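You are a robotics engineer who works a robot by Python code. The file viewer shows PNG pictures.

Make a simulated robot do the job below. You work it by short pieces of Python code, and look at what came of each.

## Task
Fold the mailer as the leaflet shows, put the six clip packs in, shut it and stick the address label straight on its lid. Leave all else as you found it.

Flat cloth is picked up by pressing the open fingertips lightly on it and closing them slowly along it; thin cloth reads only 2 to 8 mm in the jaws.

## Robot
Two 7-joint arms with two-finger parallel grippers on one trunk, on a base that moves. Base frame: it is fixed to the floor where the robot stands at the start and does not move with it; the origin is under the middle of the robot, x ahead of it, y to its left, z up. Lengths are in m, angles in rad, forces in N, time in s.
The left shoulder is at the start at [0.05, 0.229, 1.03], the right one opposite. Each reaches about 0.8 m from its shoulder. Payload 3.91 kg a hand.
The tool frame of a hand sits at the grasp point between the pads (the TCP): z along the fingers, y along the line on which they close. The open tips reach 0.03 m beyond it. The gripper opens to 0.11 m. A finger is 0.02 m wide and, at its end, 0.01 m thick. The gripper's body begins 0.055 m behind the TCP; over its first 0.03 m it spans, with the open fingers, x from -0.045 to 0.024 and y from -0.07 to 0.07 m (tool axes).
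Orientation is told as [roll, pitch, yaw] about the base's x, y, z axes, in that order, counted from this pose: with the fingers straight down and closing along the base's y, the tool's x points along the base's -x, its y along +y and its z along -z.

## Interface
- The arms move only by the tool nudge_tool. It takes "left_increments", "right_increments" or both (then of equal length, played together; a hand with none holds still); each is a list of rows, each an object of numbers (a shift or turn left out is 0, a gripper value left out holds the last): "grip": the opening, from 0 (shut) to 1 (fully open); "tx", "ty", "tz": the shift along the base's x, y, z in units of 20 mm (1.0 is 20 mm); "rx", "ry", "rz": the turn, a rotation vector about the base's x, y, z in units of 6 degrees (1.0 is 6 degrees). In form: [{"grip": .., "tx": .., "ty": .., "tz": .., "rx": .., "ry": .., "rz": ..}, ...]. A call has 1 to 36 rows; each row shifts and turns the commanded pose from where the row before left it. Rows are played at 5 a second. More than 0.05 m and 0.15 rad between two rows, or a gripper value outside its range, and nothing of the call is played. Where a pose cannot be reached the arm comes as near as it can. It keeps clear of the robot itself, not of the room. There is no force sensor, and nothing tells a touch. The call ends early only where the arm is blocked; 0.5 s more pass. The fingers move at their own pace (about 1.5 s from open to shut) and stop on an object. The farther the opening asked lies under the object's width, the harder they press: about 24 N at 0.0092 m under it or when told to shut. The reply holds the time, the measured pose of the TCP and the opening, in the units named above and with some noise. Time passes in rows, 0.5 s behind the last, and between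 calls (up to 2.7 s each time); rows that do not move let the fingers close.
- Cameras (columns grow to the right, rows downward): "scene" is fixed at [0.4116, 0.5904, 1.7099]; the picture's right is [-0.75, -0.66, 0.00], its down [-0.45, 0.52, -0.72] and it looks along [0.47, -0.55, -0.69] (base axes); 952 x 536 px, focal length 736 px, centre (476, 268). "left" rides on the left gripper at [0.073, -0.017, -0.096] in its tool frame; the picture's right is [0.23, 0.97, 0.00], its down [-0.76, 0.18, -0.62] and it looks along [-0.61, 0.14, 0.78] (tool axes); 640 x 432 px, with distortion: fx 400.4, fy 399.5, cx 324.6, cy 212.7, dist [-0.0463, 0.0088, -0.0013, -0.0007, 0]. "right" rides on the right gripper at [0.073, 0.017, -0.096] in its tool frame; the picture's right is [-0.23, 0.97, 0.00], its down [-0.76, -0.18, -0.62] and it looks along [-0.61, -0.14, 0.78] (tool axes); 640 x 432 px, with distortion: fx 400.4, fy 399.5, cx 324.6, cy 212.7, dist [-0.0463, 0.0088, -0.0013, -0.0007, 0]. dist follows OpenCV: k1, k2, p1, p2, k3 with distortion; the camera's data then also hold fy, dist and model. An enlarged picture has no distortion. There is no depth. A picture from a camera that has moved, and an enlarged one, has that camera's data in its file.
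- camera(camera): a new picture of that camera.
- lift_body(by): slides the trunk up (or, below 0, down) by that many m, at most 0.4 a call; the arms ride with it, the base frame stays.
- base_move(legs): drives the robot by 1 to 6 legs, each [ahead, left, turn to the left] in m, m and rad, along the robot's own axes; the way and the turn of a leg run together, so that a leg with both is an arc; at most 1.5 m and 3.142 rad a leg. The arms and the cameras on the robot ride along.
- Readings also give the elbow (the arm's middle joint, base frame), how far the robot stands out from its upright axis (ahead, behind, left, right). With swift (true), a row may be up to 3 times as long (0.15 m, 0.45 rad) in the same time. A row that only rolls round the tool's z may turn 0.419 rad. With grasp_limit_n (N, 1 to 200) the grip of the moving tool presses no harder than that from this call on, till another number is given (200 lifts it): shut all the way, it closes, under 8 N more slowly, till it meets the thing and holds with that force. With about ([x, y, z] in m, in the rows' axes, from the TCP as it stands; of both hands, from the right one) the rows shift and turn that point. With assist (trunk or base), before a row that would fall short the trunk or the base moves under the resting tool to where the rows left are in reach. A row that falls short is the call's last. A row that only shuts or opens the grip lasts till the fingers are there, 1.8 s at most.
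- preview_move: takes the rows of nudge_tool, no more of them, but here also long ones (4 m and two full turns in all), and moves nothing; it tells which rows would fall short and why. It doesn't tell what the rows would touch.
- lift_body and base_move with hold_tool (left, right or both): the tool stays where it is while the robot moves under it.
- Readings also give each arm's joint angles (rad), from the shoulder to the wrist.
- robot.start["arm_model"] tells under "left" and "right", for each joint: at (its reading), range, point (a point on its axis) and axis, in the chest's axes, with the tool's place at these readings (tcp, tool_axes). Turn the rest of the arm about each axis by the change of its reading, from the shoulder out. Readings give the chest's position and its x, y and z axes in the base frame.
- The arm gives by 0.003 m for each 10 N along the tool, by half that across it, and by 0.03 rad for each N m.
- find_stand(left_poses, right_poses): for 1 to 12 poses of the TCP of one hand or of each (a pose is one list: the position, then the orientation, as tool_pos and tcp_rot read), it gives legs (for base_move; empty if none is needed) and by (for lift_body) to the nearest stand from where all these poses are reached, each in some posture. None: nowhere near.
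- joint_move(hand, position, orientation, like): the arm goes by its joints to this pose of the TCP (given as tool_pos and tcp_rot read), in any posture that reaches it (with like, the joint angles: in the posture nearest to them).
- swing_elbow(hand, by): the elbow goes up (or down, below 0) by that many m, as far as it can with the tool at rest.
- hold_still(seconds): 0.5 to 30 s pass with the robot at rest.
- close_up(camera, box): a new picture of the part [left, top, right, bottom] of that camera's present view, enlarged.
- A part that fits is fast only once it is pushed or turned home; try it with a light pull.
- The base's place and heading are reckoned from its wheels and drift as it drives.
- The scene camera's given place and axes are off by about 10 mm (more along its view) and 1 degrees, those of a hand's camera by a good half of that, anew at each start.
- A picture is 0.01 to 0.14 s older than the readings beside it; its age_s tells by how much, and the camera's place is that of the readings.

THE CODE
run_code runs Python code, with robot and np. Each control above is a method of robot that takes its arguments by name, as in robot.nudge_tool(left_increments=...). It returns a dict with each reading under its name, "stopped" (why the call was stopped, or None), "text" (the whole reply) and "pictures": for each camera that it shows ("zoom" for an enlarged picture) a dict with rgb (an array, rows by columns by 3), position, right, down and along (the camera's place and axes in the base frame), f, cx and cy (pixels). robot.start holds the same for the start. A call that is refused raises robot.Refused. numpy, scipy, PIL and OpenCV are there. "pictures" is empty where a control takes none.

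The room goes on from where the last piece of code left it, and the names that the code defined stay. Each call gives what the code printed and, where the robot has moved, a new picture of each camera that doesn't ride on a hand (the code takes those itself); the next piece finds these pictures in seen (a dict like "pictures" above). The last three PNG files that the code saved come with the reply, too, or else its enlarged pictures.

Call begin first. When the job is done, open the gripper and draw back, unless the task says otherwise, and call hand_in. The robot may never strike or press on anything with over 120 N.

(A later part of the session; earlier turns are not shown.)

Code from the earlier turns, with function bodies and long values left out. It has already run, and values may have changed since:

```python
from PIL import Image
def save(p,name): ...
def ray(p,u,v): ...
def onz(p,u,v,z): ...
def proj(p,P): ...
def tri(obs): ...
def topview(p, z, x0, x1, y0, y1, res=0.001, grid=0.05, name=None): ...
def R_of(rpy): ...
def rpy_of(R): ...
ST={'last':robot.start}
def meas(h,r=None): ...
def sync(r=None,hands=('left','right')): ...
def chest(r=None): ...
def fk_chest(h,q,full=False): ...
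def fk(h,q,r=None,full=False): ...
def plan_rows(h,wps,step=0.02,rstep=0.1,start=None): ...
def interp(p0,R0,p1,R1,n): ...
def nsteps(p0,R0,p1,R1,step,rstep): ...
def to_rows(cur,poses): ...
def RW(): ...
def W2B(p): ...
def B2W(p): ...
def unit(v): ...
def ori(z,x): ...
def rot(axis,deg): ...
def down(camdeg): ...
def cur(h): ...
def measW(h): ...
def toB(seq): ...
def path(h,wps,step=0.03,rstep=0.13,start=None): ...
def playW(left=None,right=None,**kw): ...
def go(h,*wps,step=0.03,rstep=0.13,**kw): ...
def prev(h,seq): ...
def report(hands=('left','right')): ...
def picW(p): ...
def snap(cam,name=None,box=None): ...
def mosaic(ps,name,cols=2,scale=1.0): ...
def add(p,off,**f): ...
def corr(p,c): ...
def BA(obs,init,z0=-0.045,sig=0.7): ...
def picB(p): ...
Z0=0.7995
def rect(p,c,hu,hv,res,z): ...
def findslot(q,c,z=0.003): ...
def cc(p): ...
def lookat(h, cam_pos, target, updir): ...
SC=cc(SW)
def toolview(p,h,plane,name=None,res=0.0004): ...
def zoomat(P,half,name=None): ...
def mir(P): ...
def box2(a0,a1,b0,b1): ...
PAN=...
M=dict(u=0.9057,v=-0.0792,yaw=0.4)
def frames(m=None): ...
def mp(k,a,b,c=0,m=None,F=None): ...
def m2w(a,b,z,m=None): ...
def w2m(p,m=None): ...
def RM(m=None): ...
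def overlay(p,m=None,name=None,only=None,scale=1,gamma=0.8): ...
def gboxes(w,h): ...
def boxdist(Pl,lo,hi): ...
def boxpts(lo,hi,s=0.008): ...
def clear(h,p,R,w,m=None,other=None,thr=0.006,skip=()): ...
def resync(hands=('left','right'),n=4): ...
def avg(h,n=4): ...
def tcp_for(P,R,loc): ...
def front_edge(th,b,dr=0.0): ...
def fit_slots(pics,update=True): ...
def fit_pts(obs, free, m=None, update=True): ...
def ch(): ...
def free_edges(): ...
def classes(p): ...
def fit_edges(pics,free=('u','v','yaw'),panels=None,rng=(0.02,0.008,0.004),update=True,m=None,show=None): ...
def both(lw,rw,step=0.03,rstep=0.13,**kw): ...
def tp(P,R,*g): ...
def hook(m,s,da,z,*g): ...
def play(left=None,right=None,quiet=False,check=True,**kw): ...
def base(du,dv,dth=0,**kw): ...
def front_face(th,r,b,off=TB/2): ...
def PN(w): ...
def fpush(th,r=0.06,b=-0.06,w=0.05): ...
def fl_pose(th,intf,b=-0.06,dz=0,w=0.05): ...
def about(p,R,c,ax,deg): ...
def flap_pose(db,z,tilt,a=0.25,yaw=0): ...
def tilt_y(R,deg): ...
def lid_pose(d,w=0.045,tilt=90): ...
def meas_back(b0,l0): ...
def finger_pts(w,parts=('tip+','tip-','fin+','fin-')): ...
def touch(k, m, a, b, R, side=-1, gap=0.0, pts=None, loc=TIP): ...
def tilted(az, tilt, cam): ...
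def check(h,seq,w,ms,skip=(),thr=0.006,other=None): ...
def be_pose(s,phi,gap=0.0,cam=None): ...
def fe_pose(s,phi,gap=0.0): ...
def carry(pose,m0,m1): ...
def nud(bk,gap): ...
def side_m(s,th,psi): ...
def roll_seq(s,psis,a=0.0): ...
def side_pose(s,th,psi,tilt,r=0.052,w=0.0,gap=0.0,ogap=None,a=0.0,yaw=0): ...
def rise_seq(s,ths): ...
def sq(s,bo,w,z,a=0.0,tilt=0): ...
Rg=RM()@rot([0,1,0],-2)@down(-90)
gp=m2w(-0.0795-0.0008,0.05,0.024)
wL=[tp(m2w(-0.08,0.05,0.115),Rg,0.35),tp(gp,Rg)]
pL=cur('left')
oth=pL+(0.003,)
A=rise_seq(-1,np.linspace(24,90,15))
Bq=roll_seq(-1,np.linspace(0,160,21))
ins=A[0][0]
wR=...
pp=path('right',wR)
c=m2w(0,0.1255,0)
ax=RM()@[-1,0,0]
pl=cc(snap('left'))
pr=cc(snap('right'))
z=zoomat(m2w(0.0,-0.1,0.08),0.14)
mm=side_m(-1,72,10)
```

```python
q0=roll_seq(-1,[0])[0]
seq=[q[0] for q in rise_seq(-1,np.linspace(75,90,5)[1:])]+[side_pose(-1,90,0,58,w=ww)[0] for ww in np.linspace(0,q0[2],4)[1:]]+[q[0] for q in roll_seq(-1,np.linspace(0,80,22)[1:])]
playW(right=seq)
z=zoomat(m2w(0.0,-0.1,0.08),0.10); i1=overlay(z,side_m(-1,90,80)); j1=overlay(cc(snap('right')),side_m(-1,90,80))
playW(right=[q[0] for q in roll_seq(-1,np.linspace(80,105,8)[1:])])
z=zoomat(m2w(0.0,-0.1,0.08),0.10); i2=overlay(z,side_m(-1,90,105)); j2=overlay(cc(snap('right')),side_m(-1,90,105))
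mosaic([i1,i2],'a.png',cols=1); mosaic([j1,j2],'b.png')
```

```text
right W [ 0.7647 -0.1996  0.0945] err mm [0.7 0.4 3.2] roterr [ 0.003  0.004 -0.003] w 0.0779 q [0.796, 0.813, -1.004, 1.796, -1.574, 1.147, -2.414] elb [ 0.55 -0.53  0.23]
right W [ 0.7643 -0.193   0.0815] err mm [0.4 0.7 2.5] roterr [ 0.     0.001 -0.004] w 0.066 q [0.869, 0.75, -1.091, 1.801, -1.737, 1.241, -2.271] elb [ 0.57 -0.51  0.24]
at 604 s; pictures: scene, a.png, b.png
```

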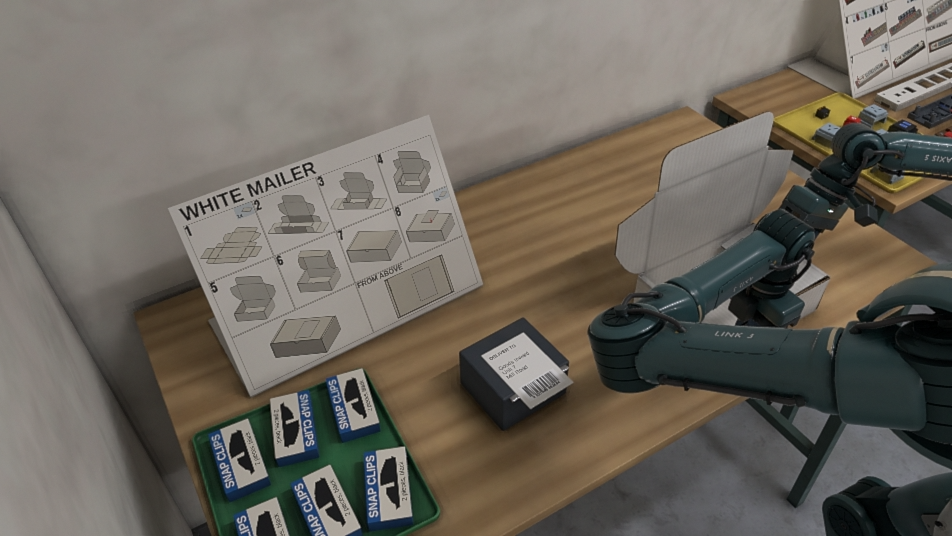

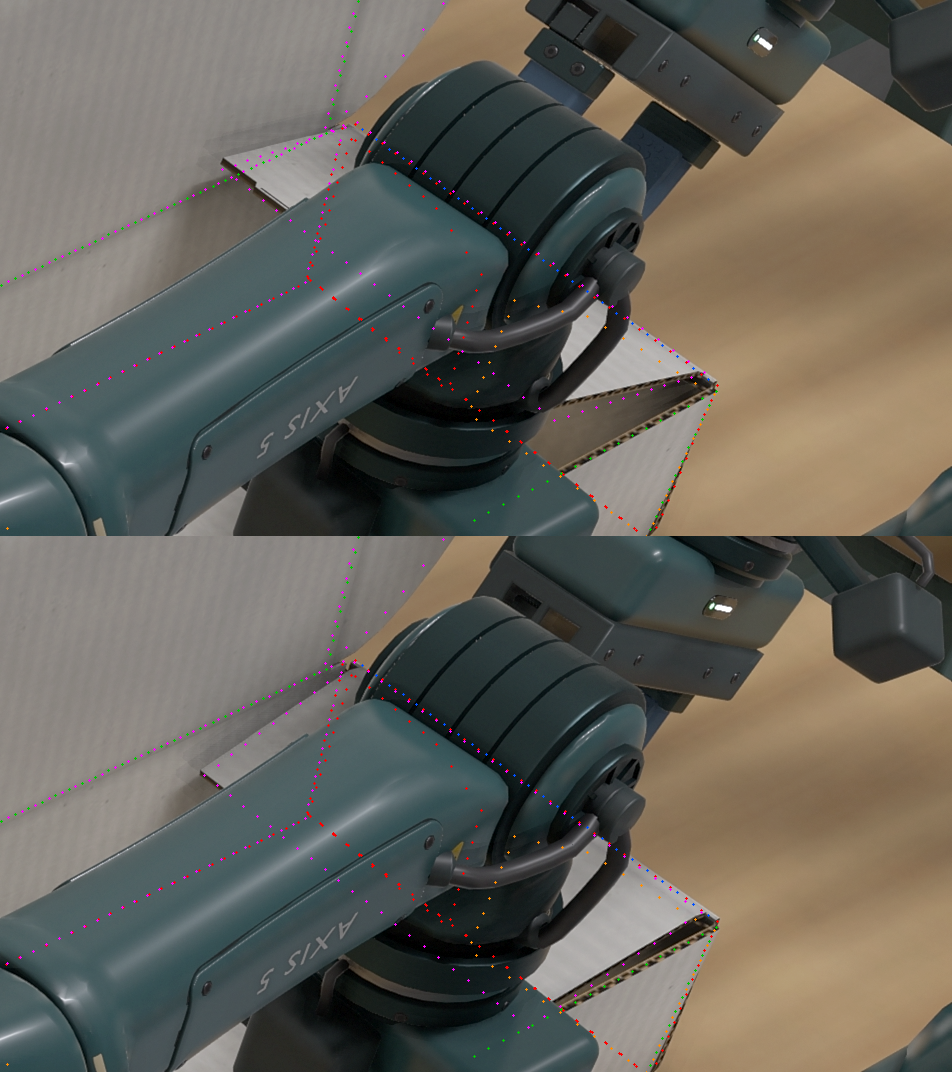

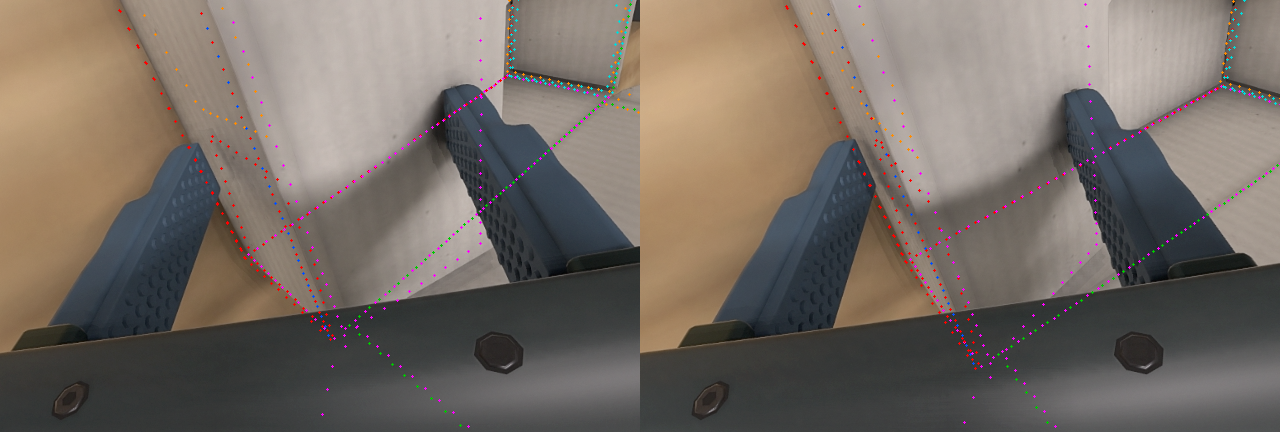

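```python
playW(right=[q[0] for q in roll_seq(-1,np.linspace(105,156,15)[1:])],grasp_limit_n=30)
j0=overlay(cc(snap('right')),side_m(-1,90,156))
playW(right=[sq(-1,b,w,z,tilt=t) for b,w,z,t in ((0.130,0.035,0.025,6),(0.132,0.038,0.023,4),(0.133,0.039,0.021,2),(0.134,0.040,0.019,0))]+[sq(-1,0.134,0.040,z) for z in np.linspace(0.019,0.005,6)[1:]])
j1=overlay(cc(snap('right')),side_m(-1,90,162))
playW(right=[sq(-1,b,w,z) for b,w,z in zip(np.interp(range(14),[0,3,13],[0.133,0.128,0.1275]),np.linspace(0.036,0.007,14),np.linspace(0.005,0.008,14))])
ST['last']=robot.hold_still(seconds=1); report()
j2=overlay(cc(snap('right')),side_m(-1,90,180)); mosaic([j0,j1,j2],'a.png')
```

```text
right W [ 0.7657 -0.194   0.0597] err mm [1.7 2.  3. ] roterr [ 0.003 -0.001 -0.005] w 0.0323 q [0.998, 0.607, -1.262, 1.759, -1.965, 1.496, -2.07] elb [ 0.61 -0.48  0.24]
right W [ 0.7649 -0.1945  0.0375] err mm [0.9 0.3 2.5] roterr [ 0.    -0.004 -0.006] w 0.0403 q [1.014, 0.538, -1.342, 1.702, -2.049, 1.557, -2.025] elb [ 0.62 -0.46  0.24]
right W [ 0.765  -0.2025  0.0395] err mm [1.  2.3 1.5] roterr [ 0.007  0.001 -0.001] w 0.011 q [1.016, 0.562, -1.337, 1.712, -2.035, 1.552, -2.044] elb [ 0.61 -0.46  0.24]
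left W [ 0.682  -0.0304  0.0547] err mm [0.4 0.9 0.7] roterr [-0.006  0.003 -0.006] w 0.0025 q [1.08, 0.471, -1.508, 1.965, -2.07, 1.576, -0.101] elb [0.63 0.27 0.25]
right W [ 0.7649 -0.2026  0.0395] err mm [0.9 2.2 1.5] roterr [0.005 0.001 0.001] w 0.0107 q [1.018, 0.562, -1.339, 1.712, -2.037, 1.555, -2.042] elb [ 0.62 -0.46  0.24]
at 614 s; pictures: scene, a.png
```

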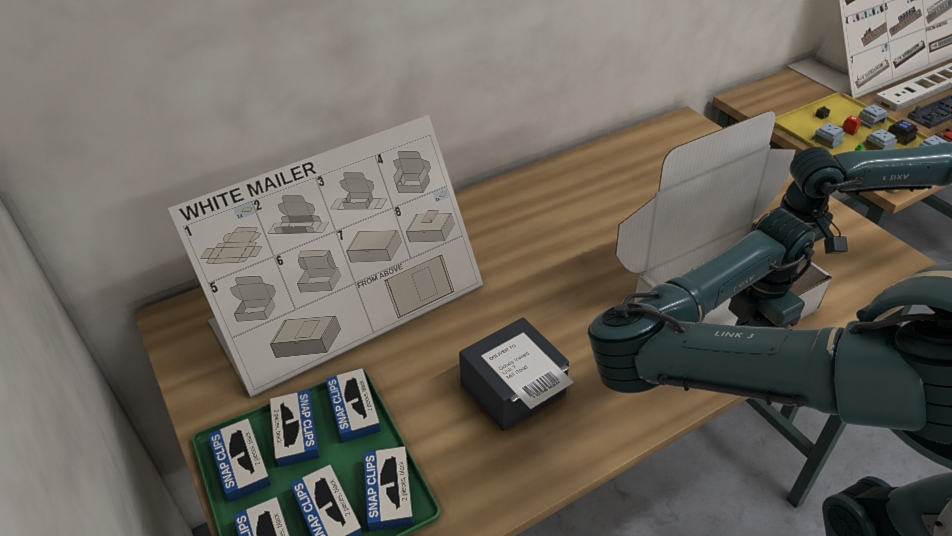

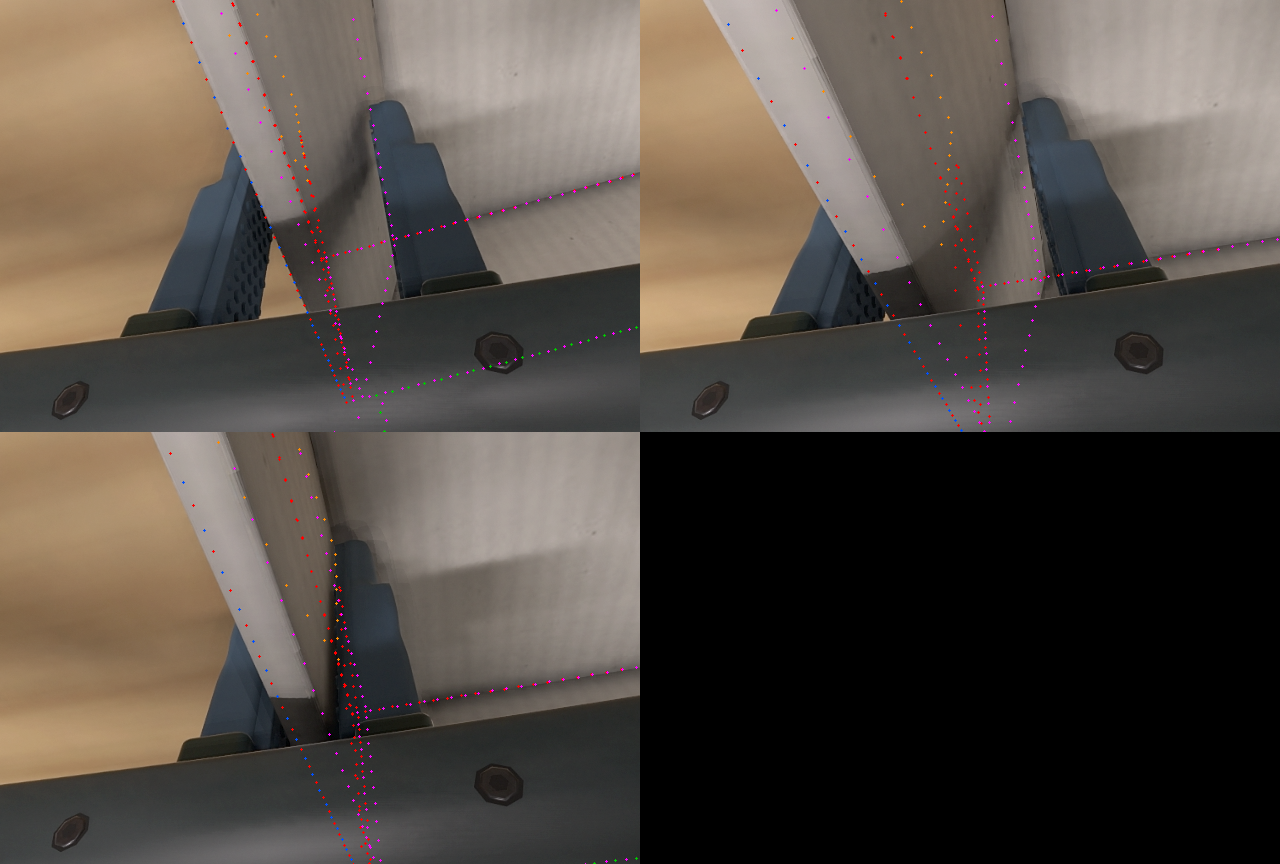

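```python
pR=cur('right'); playW(right=[pR+(0.0,)]); ST['last']=robot.hold_still(seconds=1); report(('right',))
playW(right=[pR+(g,) for g in (0.12,0.16,0.2,0.25,0.3,0.35,0.35)]); robot.hold_still(seconds=2)
pr=cc(snap('right')); j1=overlay(pr,side_m(-1,90,180),only=['base'])
M.update(side_m(-1,90,180)); M.update(feR=90,beR=90)
go('right',(pR[0]+[0,0,0.10],),step=0.015); go('right',([0.70,-0.36,0.22],down(130)))
playW(left=[pL+(0.35,)]); robot.hold_still(seconds=0.7)
go('left',(pL[0]+[0,0,0.09],),([0.70,0.38,0.22],down(-30)))
z=zoomat(m2w(0.0,0.0,0.10),0.2); z2=zoomat(m2w(0.0,-0.10,0.03),0.07); mosaic([z,z2],'b.png',cols=1); Image.fromarray(j1).save('a.png')
```

```text
right W [ 0.7651 -0.2033  0.0386] err mm [1.1 1.5 0.6] roterr [-0.003  0.003 -0.004] w 0.0086 q [1.018, 0.559, -1.34, 1.707, -2.037, 1.559, -2.039] elb [ 0.62 -0.46  0.24]
right W [ 0.7652 -0.2032  0.0385] err mm [1.2 1.6 0.5] roterr [-0.003  0.003 -0.004] w 0.0086 q [1.018, 0.559, -1.34, 1.707, -2.037, 1.559, -2.039] elb [ 0.62 -0.46  0.24]
right W [ 0.7654 -0.2047  0.0408] err mm [1.4 0.1 2.8] roterr [ 0.003  0.    -0.006] w 0.0385 q [1.016, 0.564, -1.337, 1.71, -2.037, 1.553, -2.04] elb [ 0.61 -0.47  0.24]
right W [ 0.7657 -0.2035  0.1399] err mm [1.7 1.3 1.9] roterr [-0.     0.003 -0.006] w 0.0385 q [1.175, 0.581, -1.244, 1.822, -1.868, 1.747, -1.976] elb [ 0.63 -0.47  0.29]
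right W [ 0.7002 -0.3581  0.2222] err mm [0.2 1.9 2.2] roterr [ 0.001 -0.003  0.003] w 0.0385 q [1.227, 1.145, -1.061, 2.152, -1.583, 1.805, -1.295] elb [ 0.52 -0.59  0.34]
left W [ 0.6826 -0.0291  0.0548] err mm [1.  2.3 0.8] roterr [-0.005  0.002 -0.001] w 0.0388 q [1.08, 0.473, -1.506, 1.965, -2.066, 1.581, -0.096] elb [0.63 0.27 0.25]
left W [0.6994 0.3799 0.2195] err mm [-0.6 -0.1 -0.5] roterr [-0.001  0.003  0.006] w 0.0388 q [1.157, 1.517, -1.047, 1.834, -1.562, 1.684, -0.211] elb [0.41 0.45 0.38]
at 629 s; pictures: scene, b.png, a.png
```

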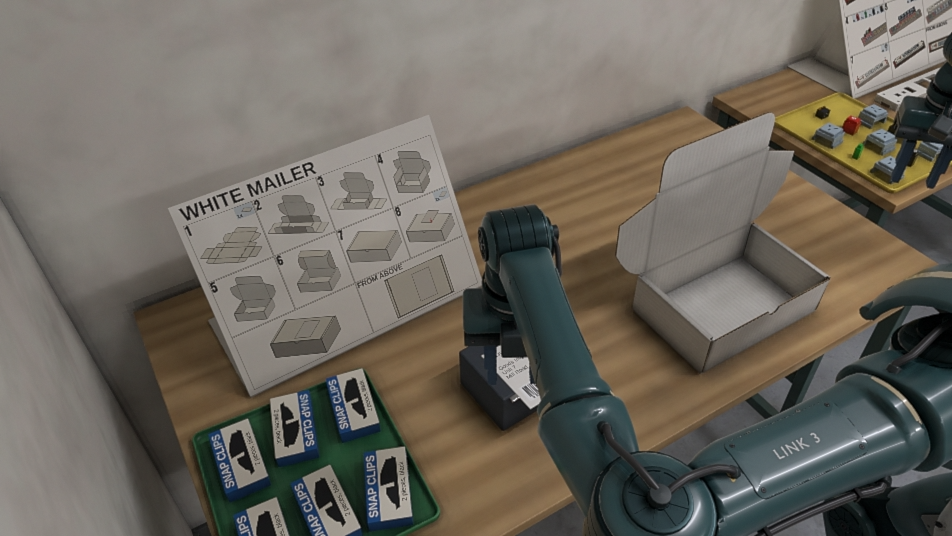

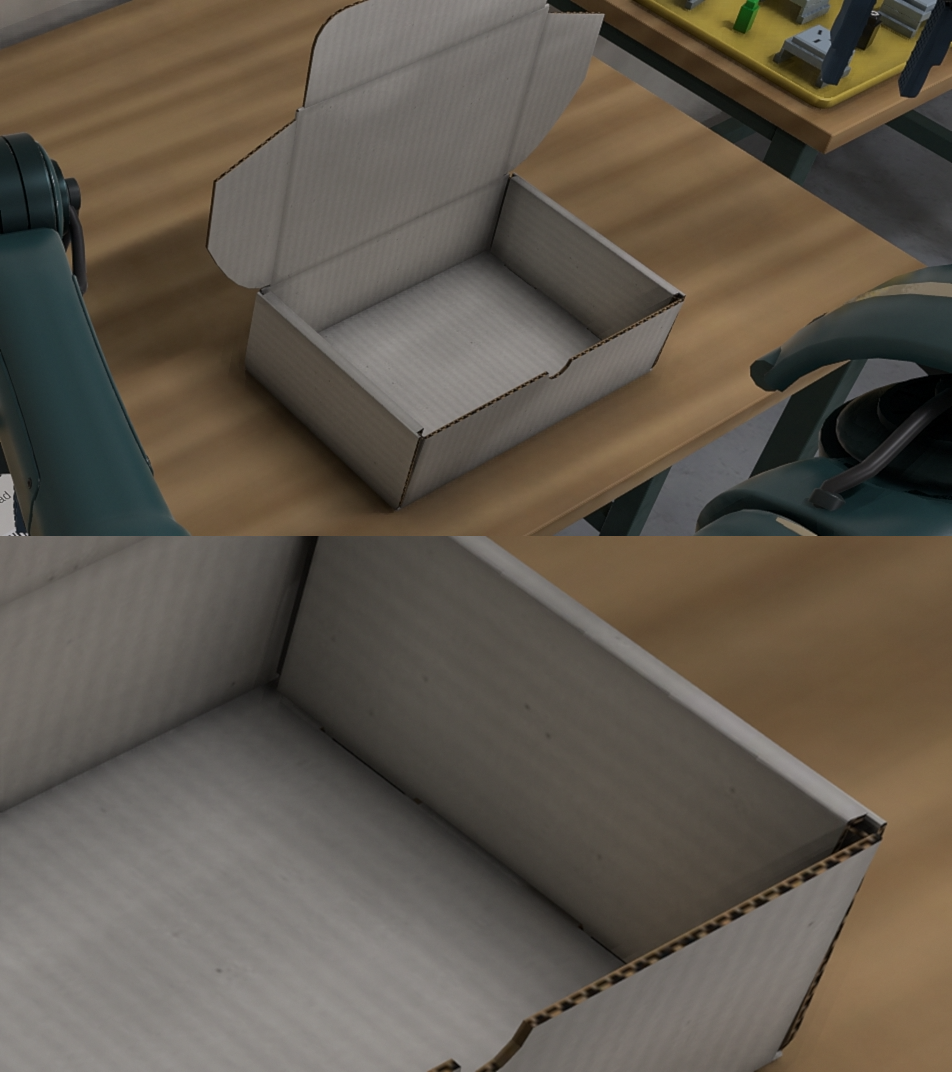

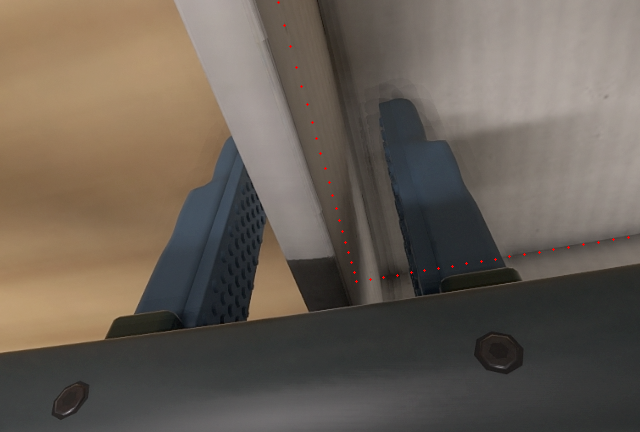

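```python
fit_edges([z],free=('u','v','yaw'),panels=['base','outL','outR','front'],rng=(0.006,0.004))
fit_edges([z],free=('back','lid'),panels=['lid','tuck','flL','flR'],rng=(0.012,0.006,0.004))
Rg=RM()@rot([0,1,0],-1.5)@down(90); gp=m2w(-0.0795-0.0008,-0.03,0.024)
go('right',tp(m2w(-0.08,-0.03,0.115),Rg,0.35)); go('right',tp(gp,Rg),step=0.015)
pR=cur('right'); playW(right=[pR+(0.0,)],grasp_limit_n=30); robot.hold_still(seconds=1)
c=m2w(0,-0.127,0); ax=RM()@[1,0,0]
def tipseq(ds):
    out=[]
    for d in ds:
        p,R=about(*pR,c,ax,d); out.append((p+[0,0.06*d/70,np.interp(d,[0,40,72],[0,0.0,0.03])],R))
    return out
playW(right=tipseq(np.linspace(0,72,25)[1:]))
zz=zoomat(m2w(0,-0.03,0.15),0.13,'a.png')
```

```text
fit {'u': 0.7631, 'v': -0.0828, 'yaw': 0.9086} n 81 med 0.66 {'base': 8, 'front': 28, 'outL': 1, 'outR': 26}
fit {'back': 88.8981, 'lid': -1.9193} n 41 med 0.97 {'lid': 2, 'tuck': 7, 'flL': 9, 'flR': 6}
right W [ 0.6843 -0.1104  0.1455] err mm [1.5 3.7 0.5] roterr [-0.004  0.002  0.001] w 0.0385 q [1.271, 0.372, -1.422, 1.984, -1.84, 1.717, -0.01] elb [ 0.66 -0.41  0.3 ]
right W [ 0.6849 -0.1114  0.054 ] err mm [2.4 2.7 0. ] roterr [0.001 0.    0.002] w 0.0385 q [1.129, 0.379, -1.559, 1.895, -2.033, 1.557, -0.065] elb [ 0.65 -0.41  0.26]
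right W [ 0.685  -0.1114  0.0543] err mm [2.5 2.7 0.3] roterr [ 0.    -0.002 -0.001] w 0.0029 q [1.129, 0.379, -1.559, 1.897, -2.035, 1.557, -0.063] elb [ 0.65 -0.41  0.26]
right W [ 0.6873 -0.1685  0.1407] err mm [2.9 2.2 1.8] roterr [0.006 0.005 0.   ] w 0.0028 q [0.531, 1.005, -0.963, 2.018, -0.969, 0.71, -1.328] elb [ 0.48 -0.57  0.23]
at 640 s; pictures: scene, a.png
```

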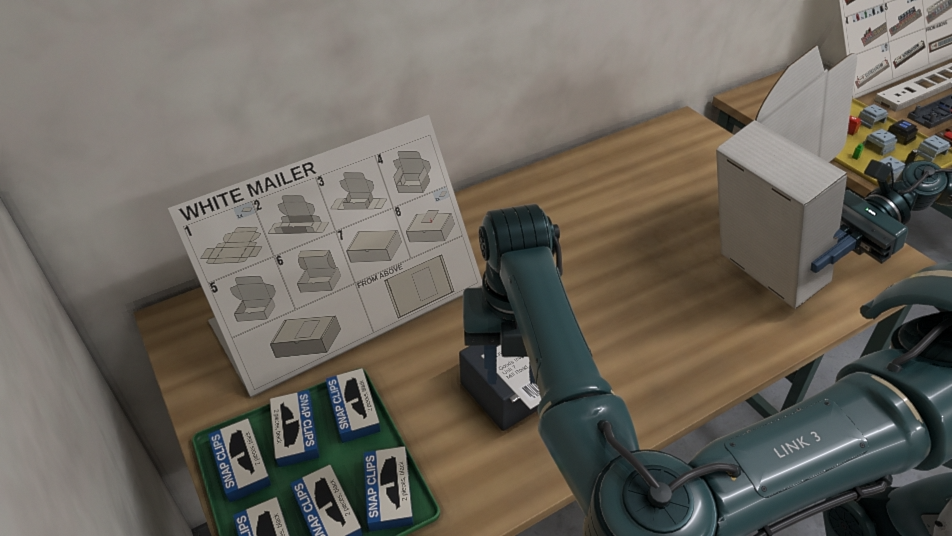

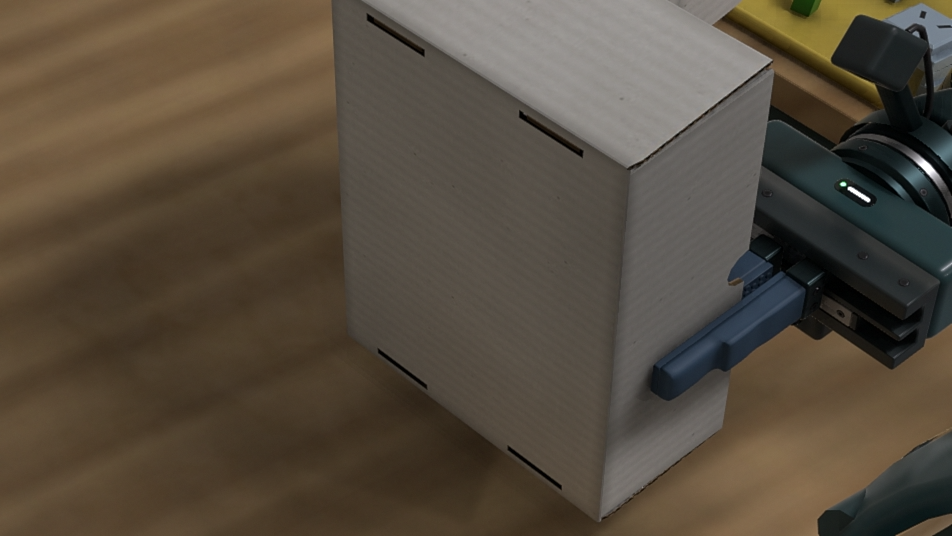

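```python
Q=rot(ax,72); off=np.array([0,0.06*72/70,0.03])
def tw(a,b,z): return c+Q@(m2w(a,b,z)-c)+off
nrm=Q@[0,0,-1.0]; print(nrm,tw(0,0.119,0),tw(0,-0.119,0))
za=zoomat(tw(0,0.119,0),0.035); zb=zoomat(tw(0,-0.119,0),0.035)
def bright(p,g=0.55): return np.clip(255*(np.asarray(p['rgb'])/255.)**g,0,255).astype(np.uint8)
mosaic([bright(za),bright(zb)],'a.png',cols=1)
for upd in ([0,0,1],[0,0,-1],[1,0,0],[-1,0,0]):
    v=lookat('left',[0.765,0.16,0.20],[0.765,-0.11,0.18],upd)
    print(upd,v[0],v[1][:,2],v[0]-0.19*v[1][:,2],clear('left',*v,0.11,skip=PAN.keys()),prev('left',path('left',[([0.72,0.2,0.25],),v]))[:90])
```

```text
[-0.0151  0.9509 -0.309 ] [ 0.7639 -0.0721  0.264 ] [ 0.7651 -0.1456  0.0376]
[0, 0, 1] [0.765  0.0385 0.1921] [-0.0002 -0.8266  0.5628] [0.765  0.1955 0.0851] {'wrist/printer': 4.7} every row is in reach
[0, 0, -1] [0.765  0.0386 0.1899] [ 0.0002 -0.7346 -0.6785] [0.765  0.1782 0.3188] {} every row is in reach
[1, 0, 0] [0.7661 0.0385 0.191 ] [ 0.6223 -0.7806 -0.0576] [0.6478 0.1869 0.202 ] {} every row is in reach
[-1, 0, 0] [0.7639 0.0385 0.191 ] [-0.6223 -0.7806 -0.058 ] [0.8822 0.1869 0.202 ] {} every row is in reach
at 640 s; pictures: scene, a.png
```

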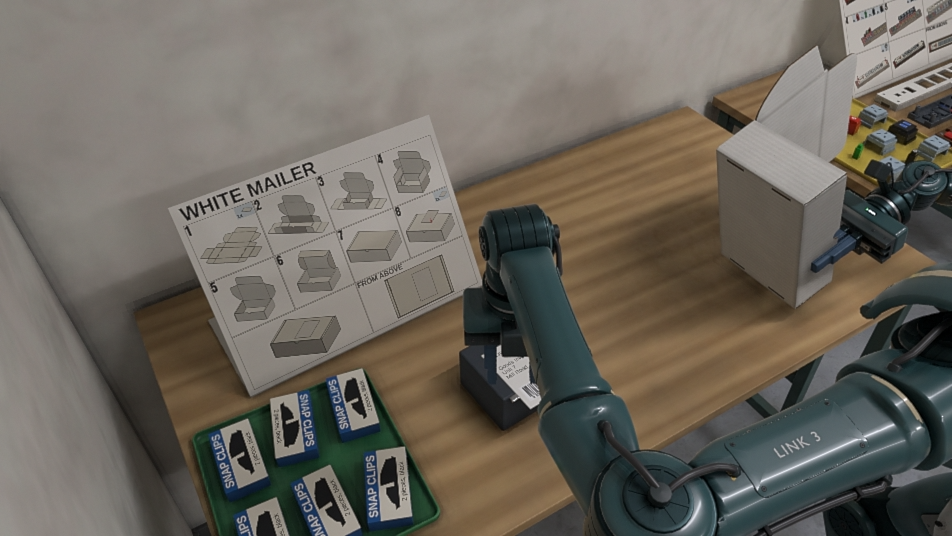

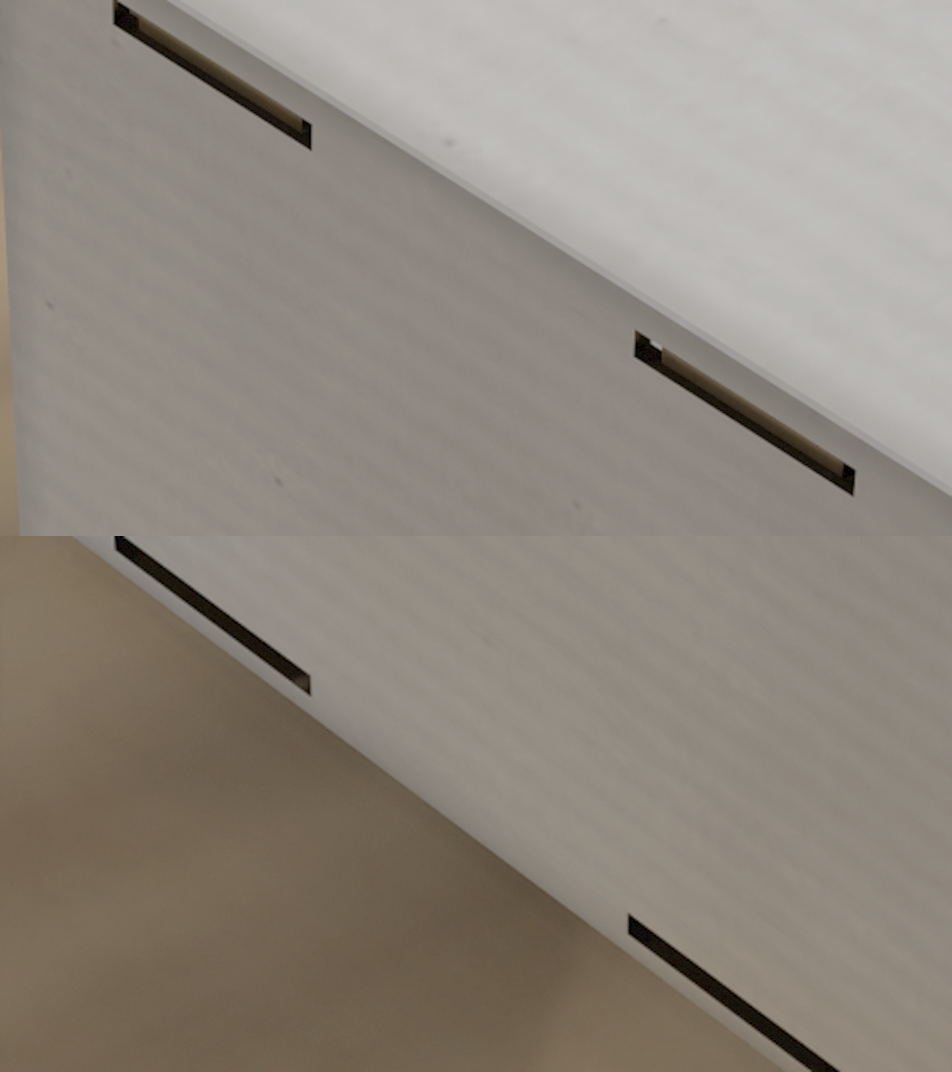

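```python
pT=cur('right'); go('right',(pT[0]+[0,0,0.10],),step=0.01)
tg=tw(0,-0.119,0)+[0,0,0.10]
v=lookat('left',tg+[0,0.20,0.0],tg,[0,0,-1]); print(v[0],clear('left',*v,0.11,skip=PAN.keys()))
go('left',([0.72,0.2,0.25],None,1.0),(v[0]+[0,0.05,0.05],v[1]),v); robot.hold_still(seconds=1)
pl=cc(snap('left')); uv=proj(pl,[tg+[0.06,0,0],tg+[-0.06,0,0]]); print(uv)
u0,v0=uv.mean(0); pz=snap('left',box=[int(u0-140),int(max(0,v0-95)),int(u0+140),int(v0+95)])
mosaic([bright(pl,0.8),bright(pz,0.6)],'a.png')
```

```text
right W [ 0.6847 -0.1698  0.2415] err mm [0.3 0.9 2.6] roterr [0.004 0.006 0.002] w 0.0028 q [0.766, 1.1, -0.937, 2.182, -0.953, 0.724, -1.026] elb [ 0.5  -0.58  0.28]
[ 0.7651 -0.0674  0.1365] {}
left W [ 0.7642 -0.0674  0.1348] err mm [-0.9  0.  -1.7] roterr [-0.002  0.001  0.001] w 0.1104 q [0.962, 0.681, -1.197, 1.789, -1.459, 0.901, 2.155] elb [0.59 0.33 0.24]
[[449.0198 207.2696]
 [209.8596 208.7411]]
at 649 s; pictures: scene, a.png
```

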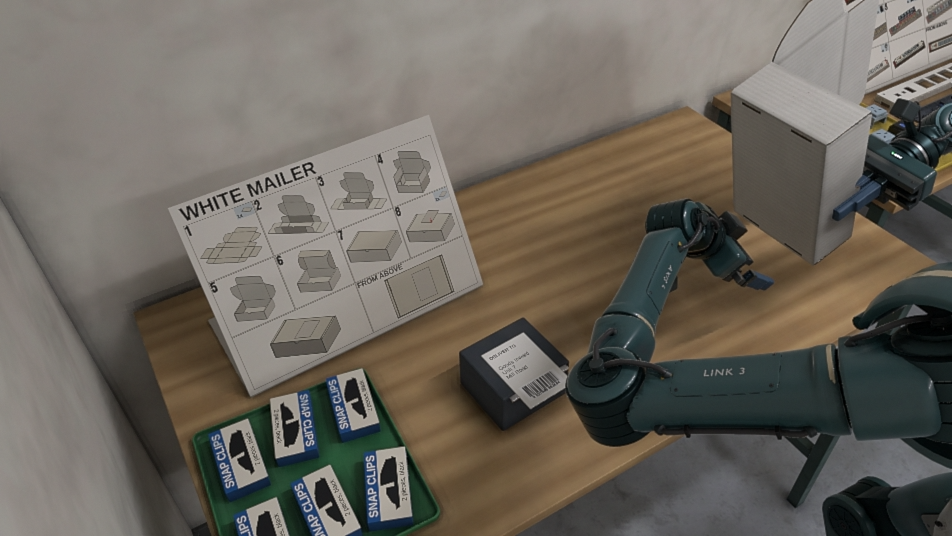

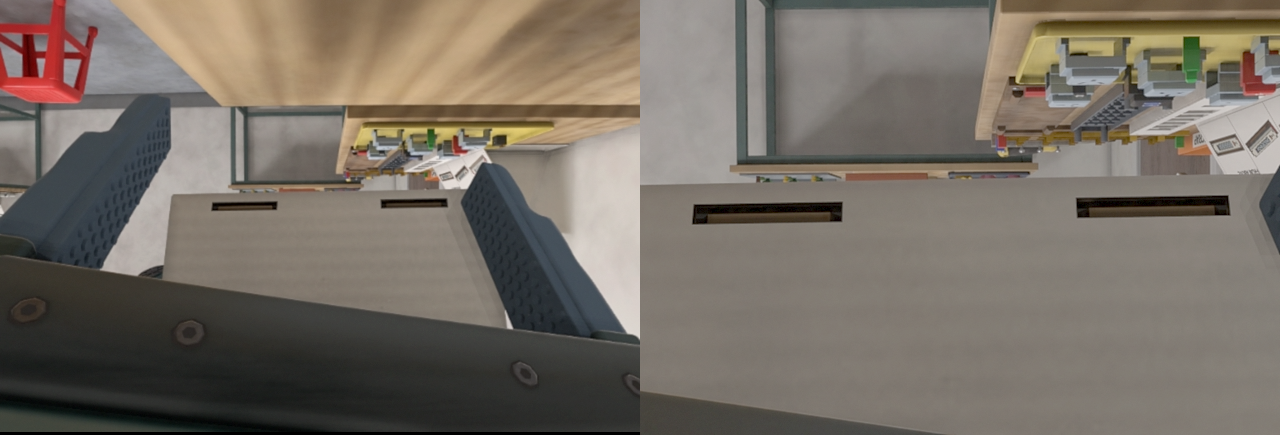

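```python
go('left',(v[0]+[0,0.08,0.05],v[1]),([0.68,0.36,0.25],down(-30)))
go('right',pT,step=0.01)
playW(right=tipseq(np.linspace(72,0,25)[1:]))
Mt=dict(M,u=0.765,v=0.02,yaw=0.0); p1=carry(pR,M,Mt)
go('right',(pR[0]+[0,0,0.001],pR[1]),(p1[0]+[0,0,0.001],p1[1]),p1,step=0.007); M.update(Mt)
playW(right=[p1+(0.35,)]); robot.hold_still(seconds=0.7)
go('right',(p1[0]+[0,0,0.10],),([0.66,-0.28,0.22],down(110)))
go('left',([0.60,0.36,0.28],down(-70))); a=cc(snap('left'))
go('left',([0.58,0.30,0.28],down(-40))); b=cc(snap('left'))
mosaic([a,b],'a.png')
```

```text
left W [0.6818 0.3626 0.25  ] err mm [1.8 2.6 0. ] roterr [-0.002  0.003  0.002] w 0.1104 q [1.105, 1.548, -0.909, 1.927, -1.508, 1.759, -0.148] elb [0.4  0.45 0.38]
right W [ 0.6857 -0.1696  0.1398] err mm [1.3 1.1 0.9] roterr [0.006 0.005 0.   ] w 0.0028 q [0.539, 1.014, -0.976, 2.023, -0.958, 0.703, -1.335] elb [ 0.48 -0.57  0.23]
right W [ 0.6825 -0.1142  0.0574] err mm [ 0.  -0.   3.4] roterr [ 0.001 -0.002 -0.   ] w 0.0028 q [1.154, 0.384, -1.576, 1.909, -2.018, 1.546, -0.049] elb [ 0.65 -0.41  0.26]
right W [ 0.6855 -0.0083  0.0559] err mm [1.6 1.7 1.9] roterr [ 0.    -0.001  0.006] w 0.0028 q [1.157, 0.045, -1.574, 1.611, -2.012, 1.564, 0.0] elb [ 0.66 -0.31  0.25]
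right W [ 0.6861 -0.0073  0.0544] err mm [2.2 2.7 0.4] roterr [ 0.001 -0.001 -0.004] w 0.0387 q [1.154, 0.044, -1.578, 1.609, -2.016, 1.562, 0.009] elb [ 0.66 -0.31  0.26]
right W [ 0.6628 -0.2766  0.2227] err mm [2.8 3.4 2.7] roterr [-0.002 -0.002 -0.004] w 0.0387 q [1.396, 0.963, -1.257, 2.295, -1.536, 1.763, -0.59] elb [ 0.57 -0.56  0.35]
left W [0.5999 0.3611 0.2814] err mm [-0.1  1.1  1.4] roterr [-0.001 -0.006  0.002] w 0.1104 q [1.161, 1.848, -0.906, 2.149, -1.33, 1.728, -0.871] elb [0.31 0.44 0.42]
left W [0.5798 0.3004 0.2796] err mm [-0.2  0.4 -0.4] roterr [ 0.002 -0.004  0.009] w 0.1104 q [1.131, 1.824, -0.813, 2.342, -1.264, 1.726, -0.112] elb [0.32 0.45 0.42]
at 673 s; pictures: scene, a.png
```

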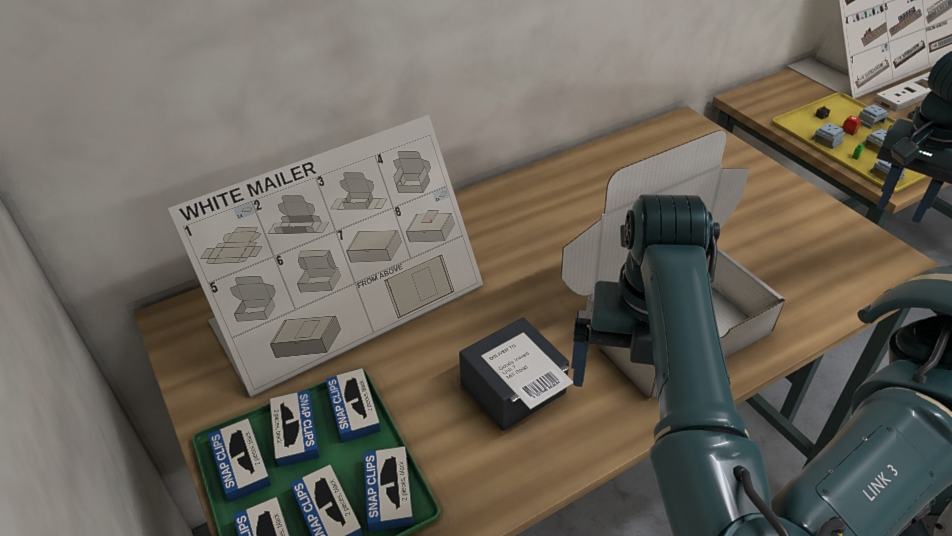

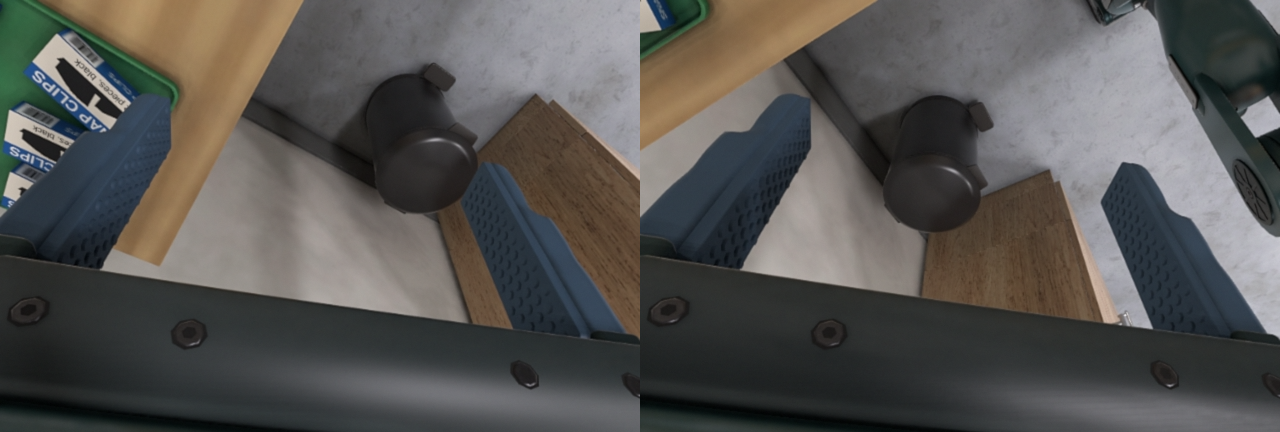

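```python
fl=-Z0
for n,(p,u,v) in dict(pedal=(a,440,75),binL=(a,372,105),binR=(a,445,100),cab=(a,535,94),cabdoor=(a,551,101),wall1=(a,252,100),wall2=(a,370,160),pedal2=(b,340,115),cab2=(b,408,170),wall3=(b,165,50),cabwall=(b,285,232)).items():
    print(n,onz(p,u,v,fl))
print('table corner',onz(a,160,264,0), 'handle',onz(b,480,318,-0.2))
print(ST['last']['stands out'],B2W(ST['last']['chest position']))
```

```text
pedal [ 0.1315  0.4727 -0.7995]
binL [ 0.2438  0.6593 -0.7995]
binR [ 0.0648  0.5226 -0.7995]
cab [-0.1543  0.3545 -0.7995]
cabdoor [-0.2149  0.3415 -0.7995]
wall1 [ 0.5647  0.8472 -0.7995]
wall2 [ 0.1297  0.8227 -0.7995]
pedal2 [ 0.133   0.4784 -0.7995]
cab2 [-0.1594  0.3555 -0.7995]
wall3 [ 0.5434  0.84   -0.7995]
cabwall [-0.2176  0.8855 -0.7995]
table corner [0.618  0.7549 0.    ] handle [-0.2244  0.295  -0.2   ]
[0.394, 0.295, 0.6, 0.537] [ 0.3277 -0.0875  0.3778]
at 673 s; pictures: none, as the robot has not moved
```

```python
go('right',([0.62,-0.48,0.20],down(90)))
go('left',([0.62,0.26,0.25],down(-30)))
base(0.085,0.21,-0.005); report()
PK=[]
for v in [([0.80,0.58,0.20],rot([0,1,0],-25)@down(0)),([0.88,0.60,0.20],rot([0,1,0],-25)@down(0)),([0.82,0.52,0.16],down(-90)),([0.76,0.60,0.18],down(-160))]:
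    t=prev('left',path('left',[v]))
    if 'every' not in t: print(t); continue
    go('left',v); robot.hold_still(seconds=0.5); PK.append(cc(snap('left')))
mosaic(PK,'a.png')
```

```text
right W [ 0.6208 -0.4773  0.2013] err mm [0.8 2.7 1.3] roterr [0.007 0.002 0.005] w 0.0387 q [1.253, 1.712, -1.246, 2.278, -1.525, 1.548, -0.995] elb [ 0.36 -0.62  0.4 ]
left W [0.6209 0.2615 0.2516] err mm [0.9 1.5 1.6] roterr [ 0.002 -0.001 -0.001] w 0.1104 q [1.087, 1.564, -0.852, 2.327, -1.41, 1.745, 0.244] elb [0.39 0.45 0.38]
chest [0.414  0.1231 0.3825] heading 0.0020000000000000018
left W [0.7078 0.4729 0.2507] err mm [0. 0. 0.] roterr [0. 0. 0.] w 0.1104 q [1.087, 1.567, -0.852, 2.328, -1.408, 1.744, 0.241] elb [0.48 0.66 0.39]
right W [ 0.7068 -0.2672  0.2005] err mm [0. 0. 0.] roterr [0. 0. 0.] w 0.0387 q [1.253, 1.71, -1.246, 2.278, -1.527, 1.548, -0.986] elb [ 0.45 -0.41  0.39]
left W [0.7994 0.5795 0.1974] err mm [-0.6 -0.5 -2.6] roterr [-0.001  0.004 -0.004] w 0.1104 q [0.953, 1.761, -1.07, 2.084, -1.693, 1.019, 0.4] elb [0.43 0.66 0.41]
left W [0.878  0.5973 0.1995] err mm [-2.  -2.7 -0.5] roterr [-0.002  0.006 -0.004] w 0.1104 q [0.983, 1.484, -0.976, 1.778, -1.737, 1.178, 0.297] elb [0.5  0.66 0.37]
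left W [0.8201 0.519  0.1586] err mm [ 0.1 -1.  -1.4] roterr [ 0.002  0.002 -0.002] w 0.1104 q [1.038, 1.314, -1.061, 1.869, -1.698, 1.604, -1.056] elb [0.55 0.65 0.34]
left W [0.7596 0.5987 0.1802] err mm [-0.4 -1.3  0.2] roterr [ 0.001 -0.001  0.004] w 0.1104 q [0.972, 1.634, -1.037, 1.911, -1.562, 1.499, -2.505] elb [0.46 0.66 0.39]
at 691 s; pictures: scene, a.png
```

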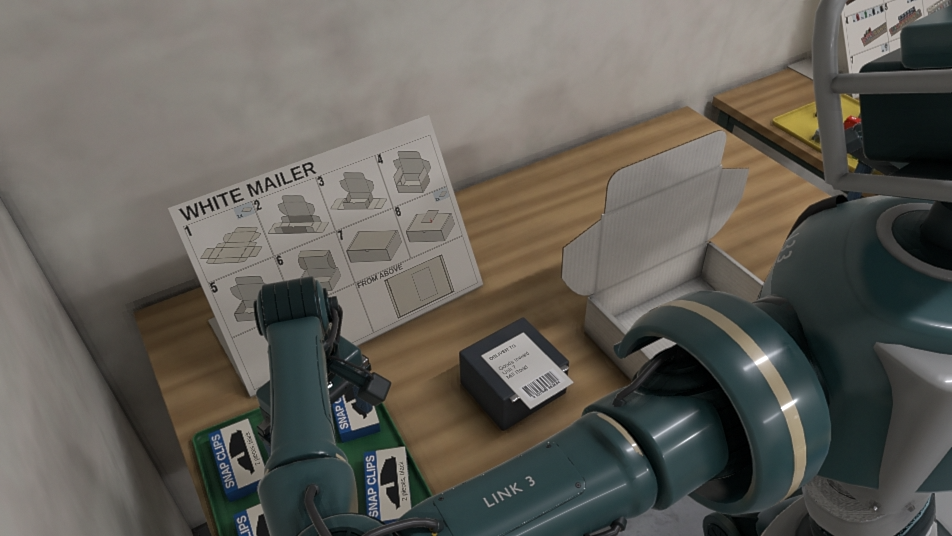

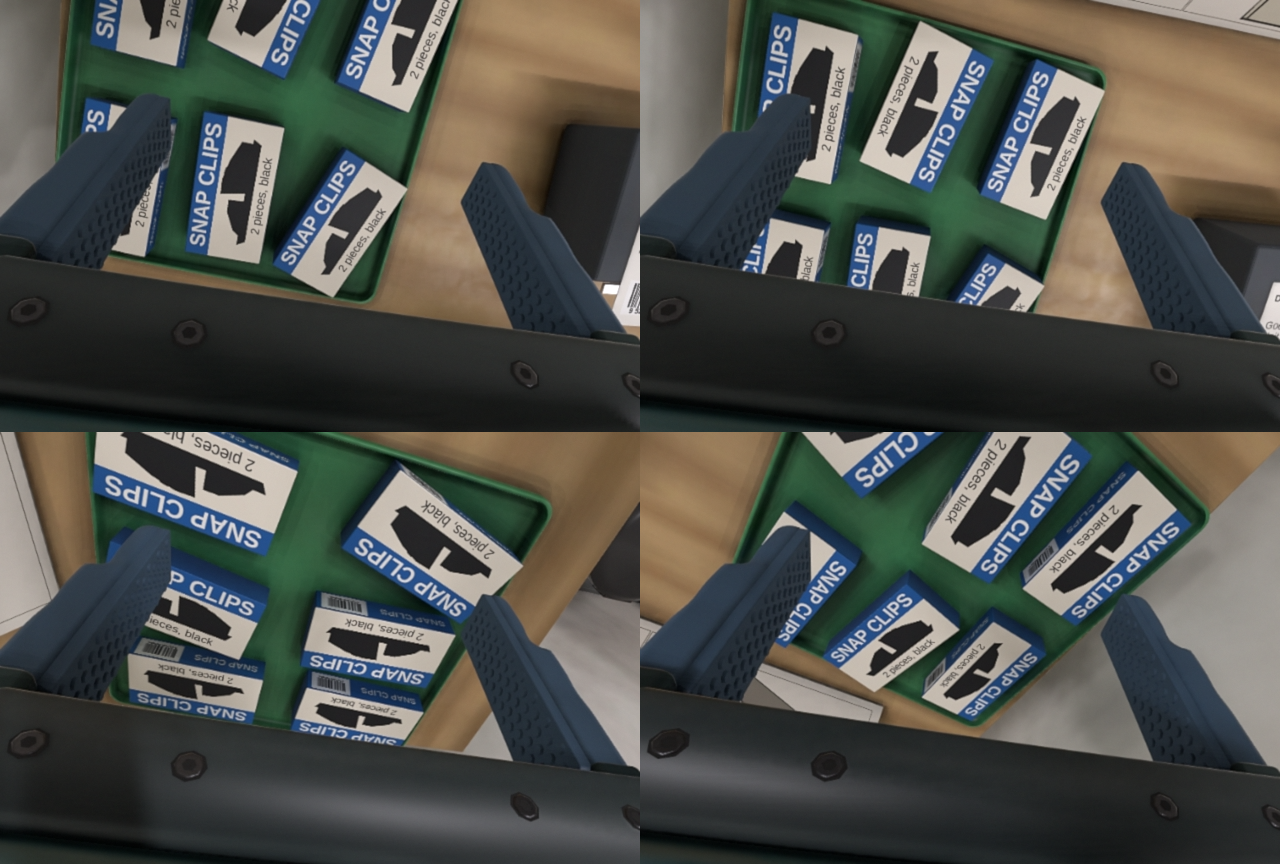

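```python
a=tri([(PK[0],205,112),(PK[3],351,151),(PK[1],218,222)]); b=tri([(PK[0],284,127),(PK[3],283,113),(PK[1],290,232)]); c_=tri([(PK[0],185,251),(PK[3],450,20)])
print(a,b,c_,np.linalg.norm(a[0]-b[0]),np.linalg.norm(a[0]-c_[0]))
zt=np.mean([a[0][2],b[0][2],c_[0][2]]); print(zt)
mosaic([topview(p,zt,0.67,1.01,0.46,0.78,res=0.0005,grid=0.02) for p in PK[:2]],'a.png')
```

```text
(array([0.81  , 0.652 , 0.0265]), [0.0017125977333734184, 0.0022842350157339345, 0.0009242426349414266]) (array([0.811 , 0.5973, 0.0256]), [0.0022284075493596016, 0.0018935161823414315, 0.001014996411167001]) (array([0.7061, 0.652 , 0.026 ]), [2.5721433905657447e-05, 2.5721433905727558e-05]) 0.054667439636741595 0.10395361931406874
0.026028322864816253
at 691 s; pictures: a.png
```

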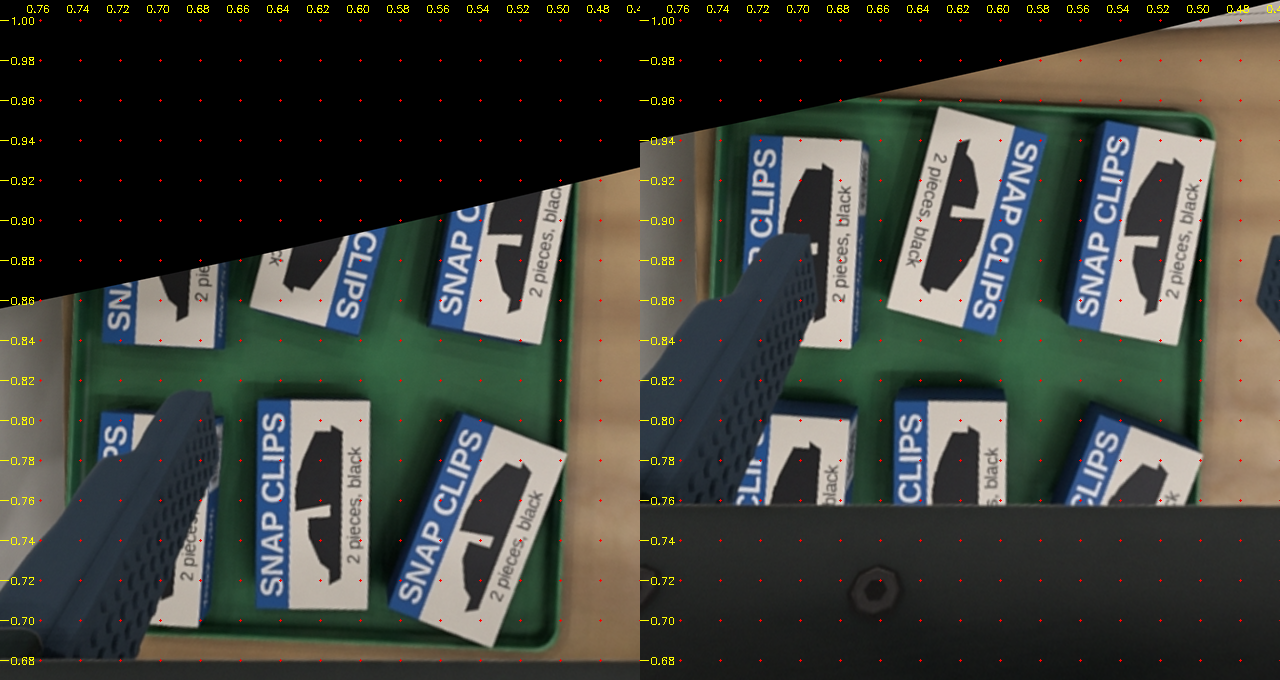

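```python
print('rim',tri([(PK[0],371,300),(PK[2],547,71)]), tri([(PK[1],463,74),(PK[2],0,0)])[0]*0)
ims=[]
for zz_ in (0.006,0.012,0.018):
    A_=topview(PK[0],zz_,0.66,0.80,0.47,0.61,res=0.0004,grid=0.02); B_=topview(PK[2],zz_,0.66,0.80,0.47,0.61,res=0.0004,grid=0.02)
    ims.append(np.stack([A_[...,1],B_[...,1],B_[...,1]],-1))
mosaic(ims,'b.png',cols=3)
PACK={1:(0.7448,0.5416,-20.9),2:(0.7578,0.6235,-0.8),3:(0.750,0.705,-3.0),4:(0.8935,0.529,-10.7),5:(0.900,0.6165,-14.5),6:(0.889,0.6995,-2.6)}
go('left',([0.76,0.50,0.20],down(-60)),([0.74,0.25,0.20],rot([0,1,0],-20)@down(0)))
BX=[]
for v in [([0.76,0.08,0.20],rot([0,1,0],-28)@down(0)),([0.76,-0.02,0.20],rot([0,1,0],-28)@down(0))]:
    print(clear('left',*v,0.11,thr=0.01)); go('left',v); robot.hold_still(seconds=0.5); BX.append(cc(snap('left')))
mosaic([overlay(p) for p in BX],'a.png')
```

```text
rim (array([0.6827, 0.4984, 0.0113]), [0.0010277757947212756, 0.0010277757947211392]) [0. 0. 0.]
left W [0.7409 0.2507 0.1986] err mm [ 0.9  0.7 -1.4] roterr [-0.     0.001  0.004] w 0.1104 q [1.243, 0.712, -1.29, 2.482, -2.032, 1.843, 1.632] elb [0.7  0.54 0.31]
{}
left W [0.7626 0.0814 0.1983] err mm [ 2.6  1.4 -1.7] roterr [0.002 0.002 0.006] w 0.1104 q [1.576, 0.089, -1.635, 2.073, -2.042, 1.709, 1.969] elb [0.77 0.36 0.39]
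{}
left W [ 0.7626 -0.0196  0.1984] err mm [ 2.6  0.4 -1.6] roterr [-0.003  0.002  0.005] w 0.1104 q [1.562, -0.223, -1.623, 1.716, -2.039, 1.696, 1.923] elb [0.76 0.27 0.38]
at 700 s; pictures: scene, b.png, a.png
```

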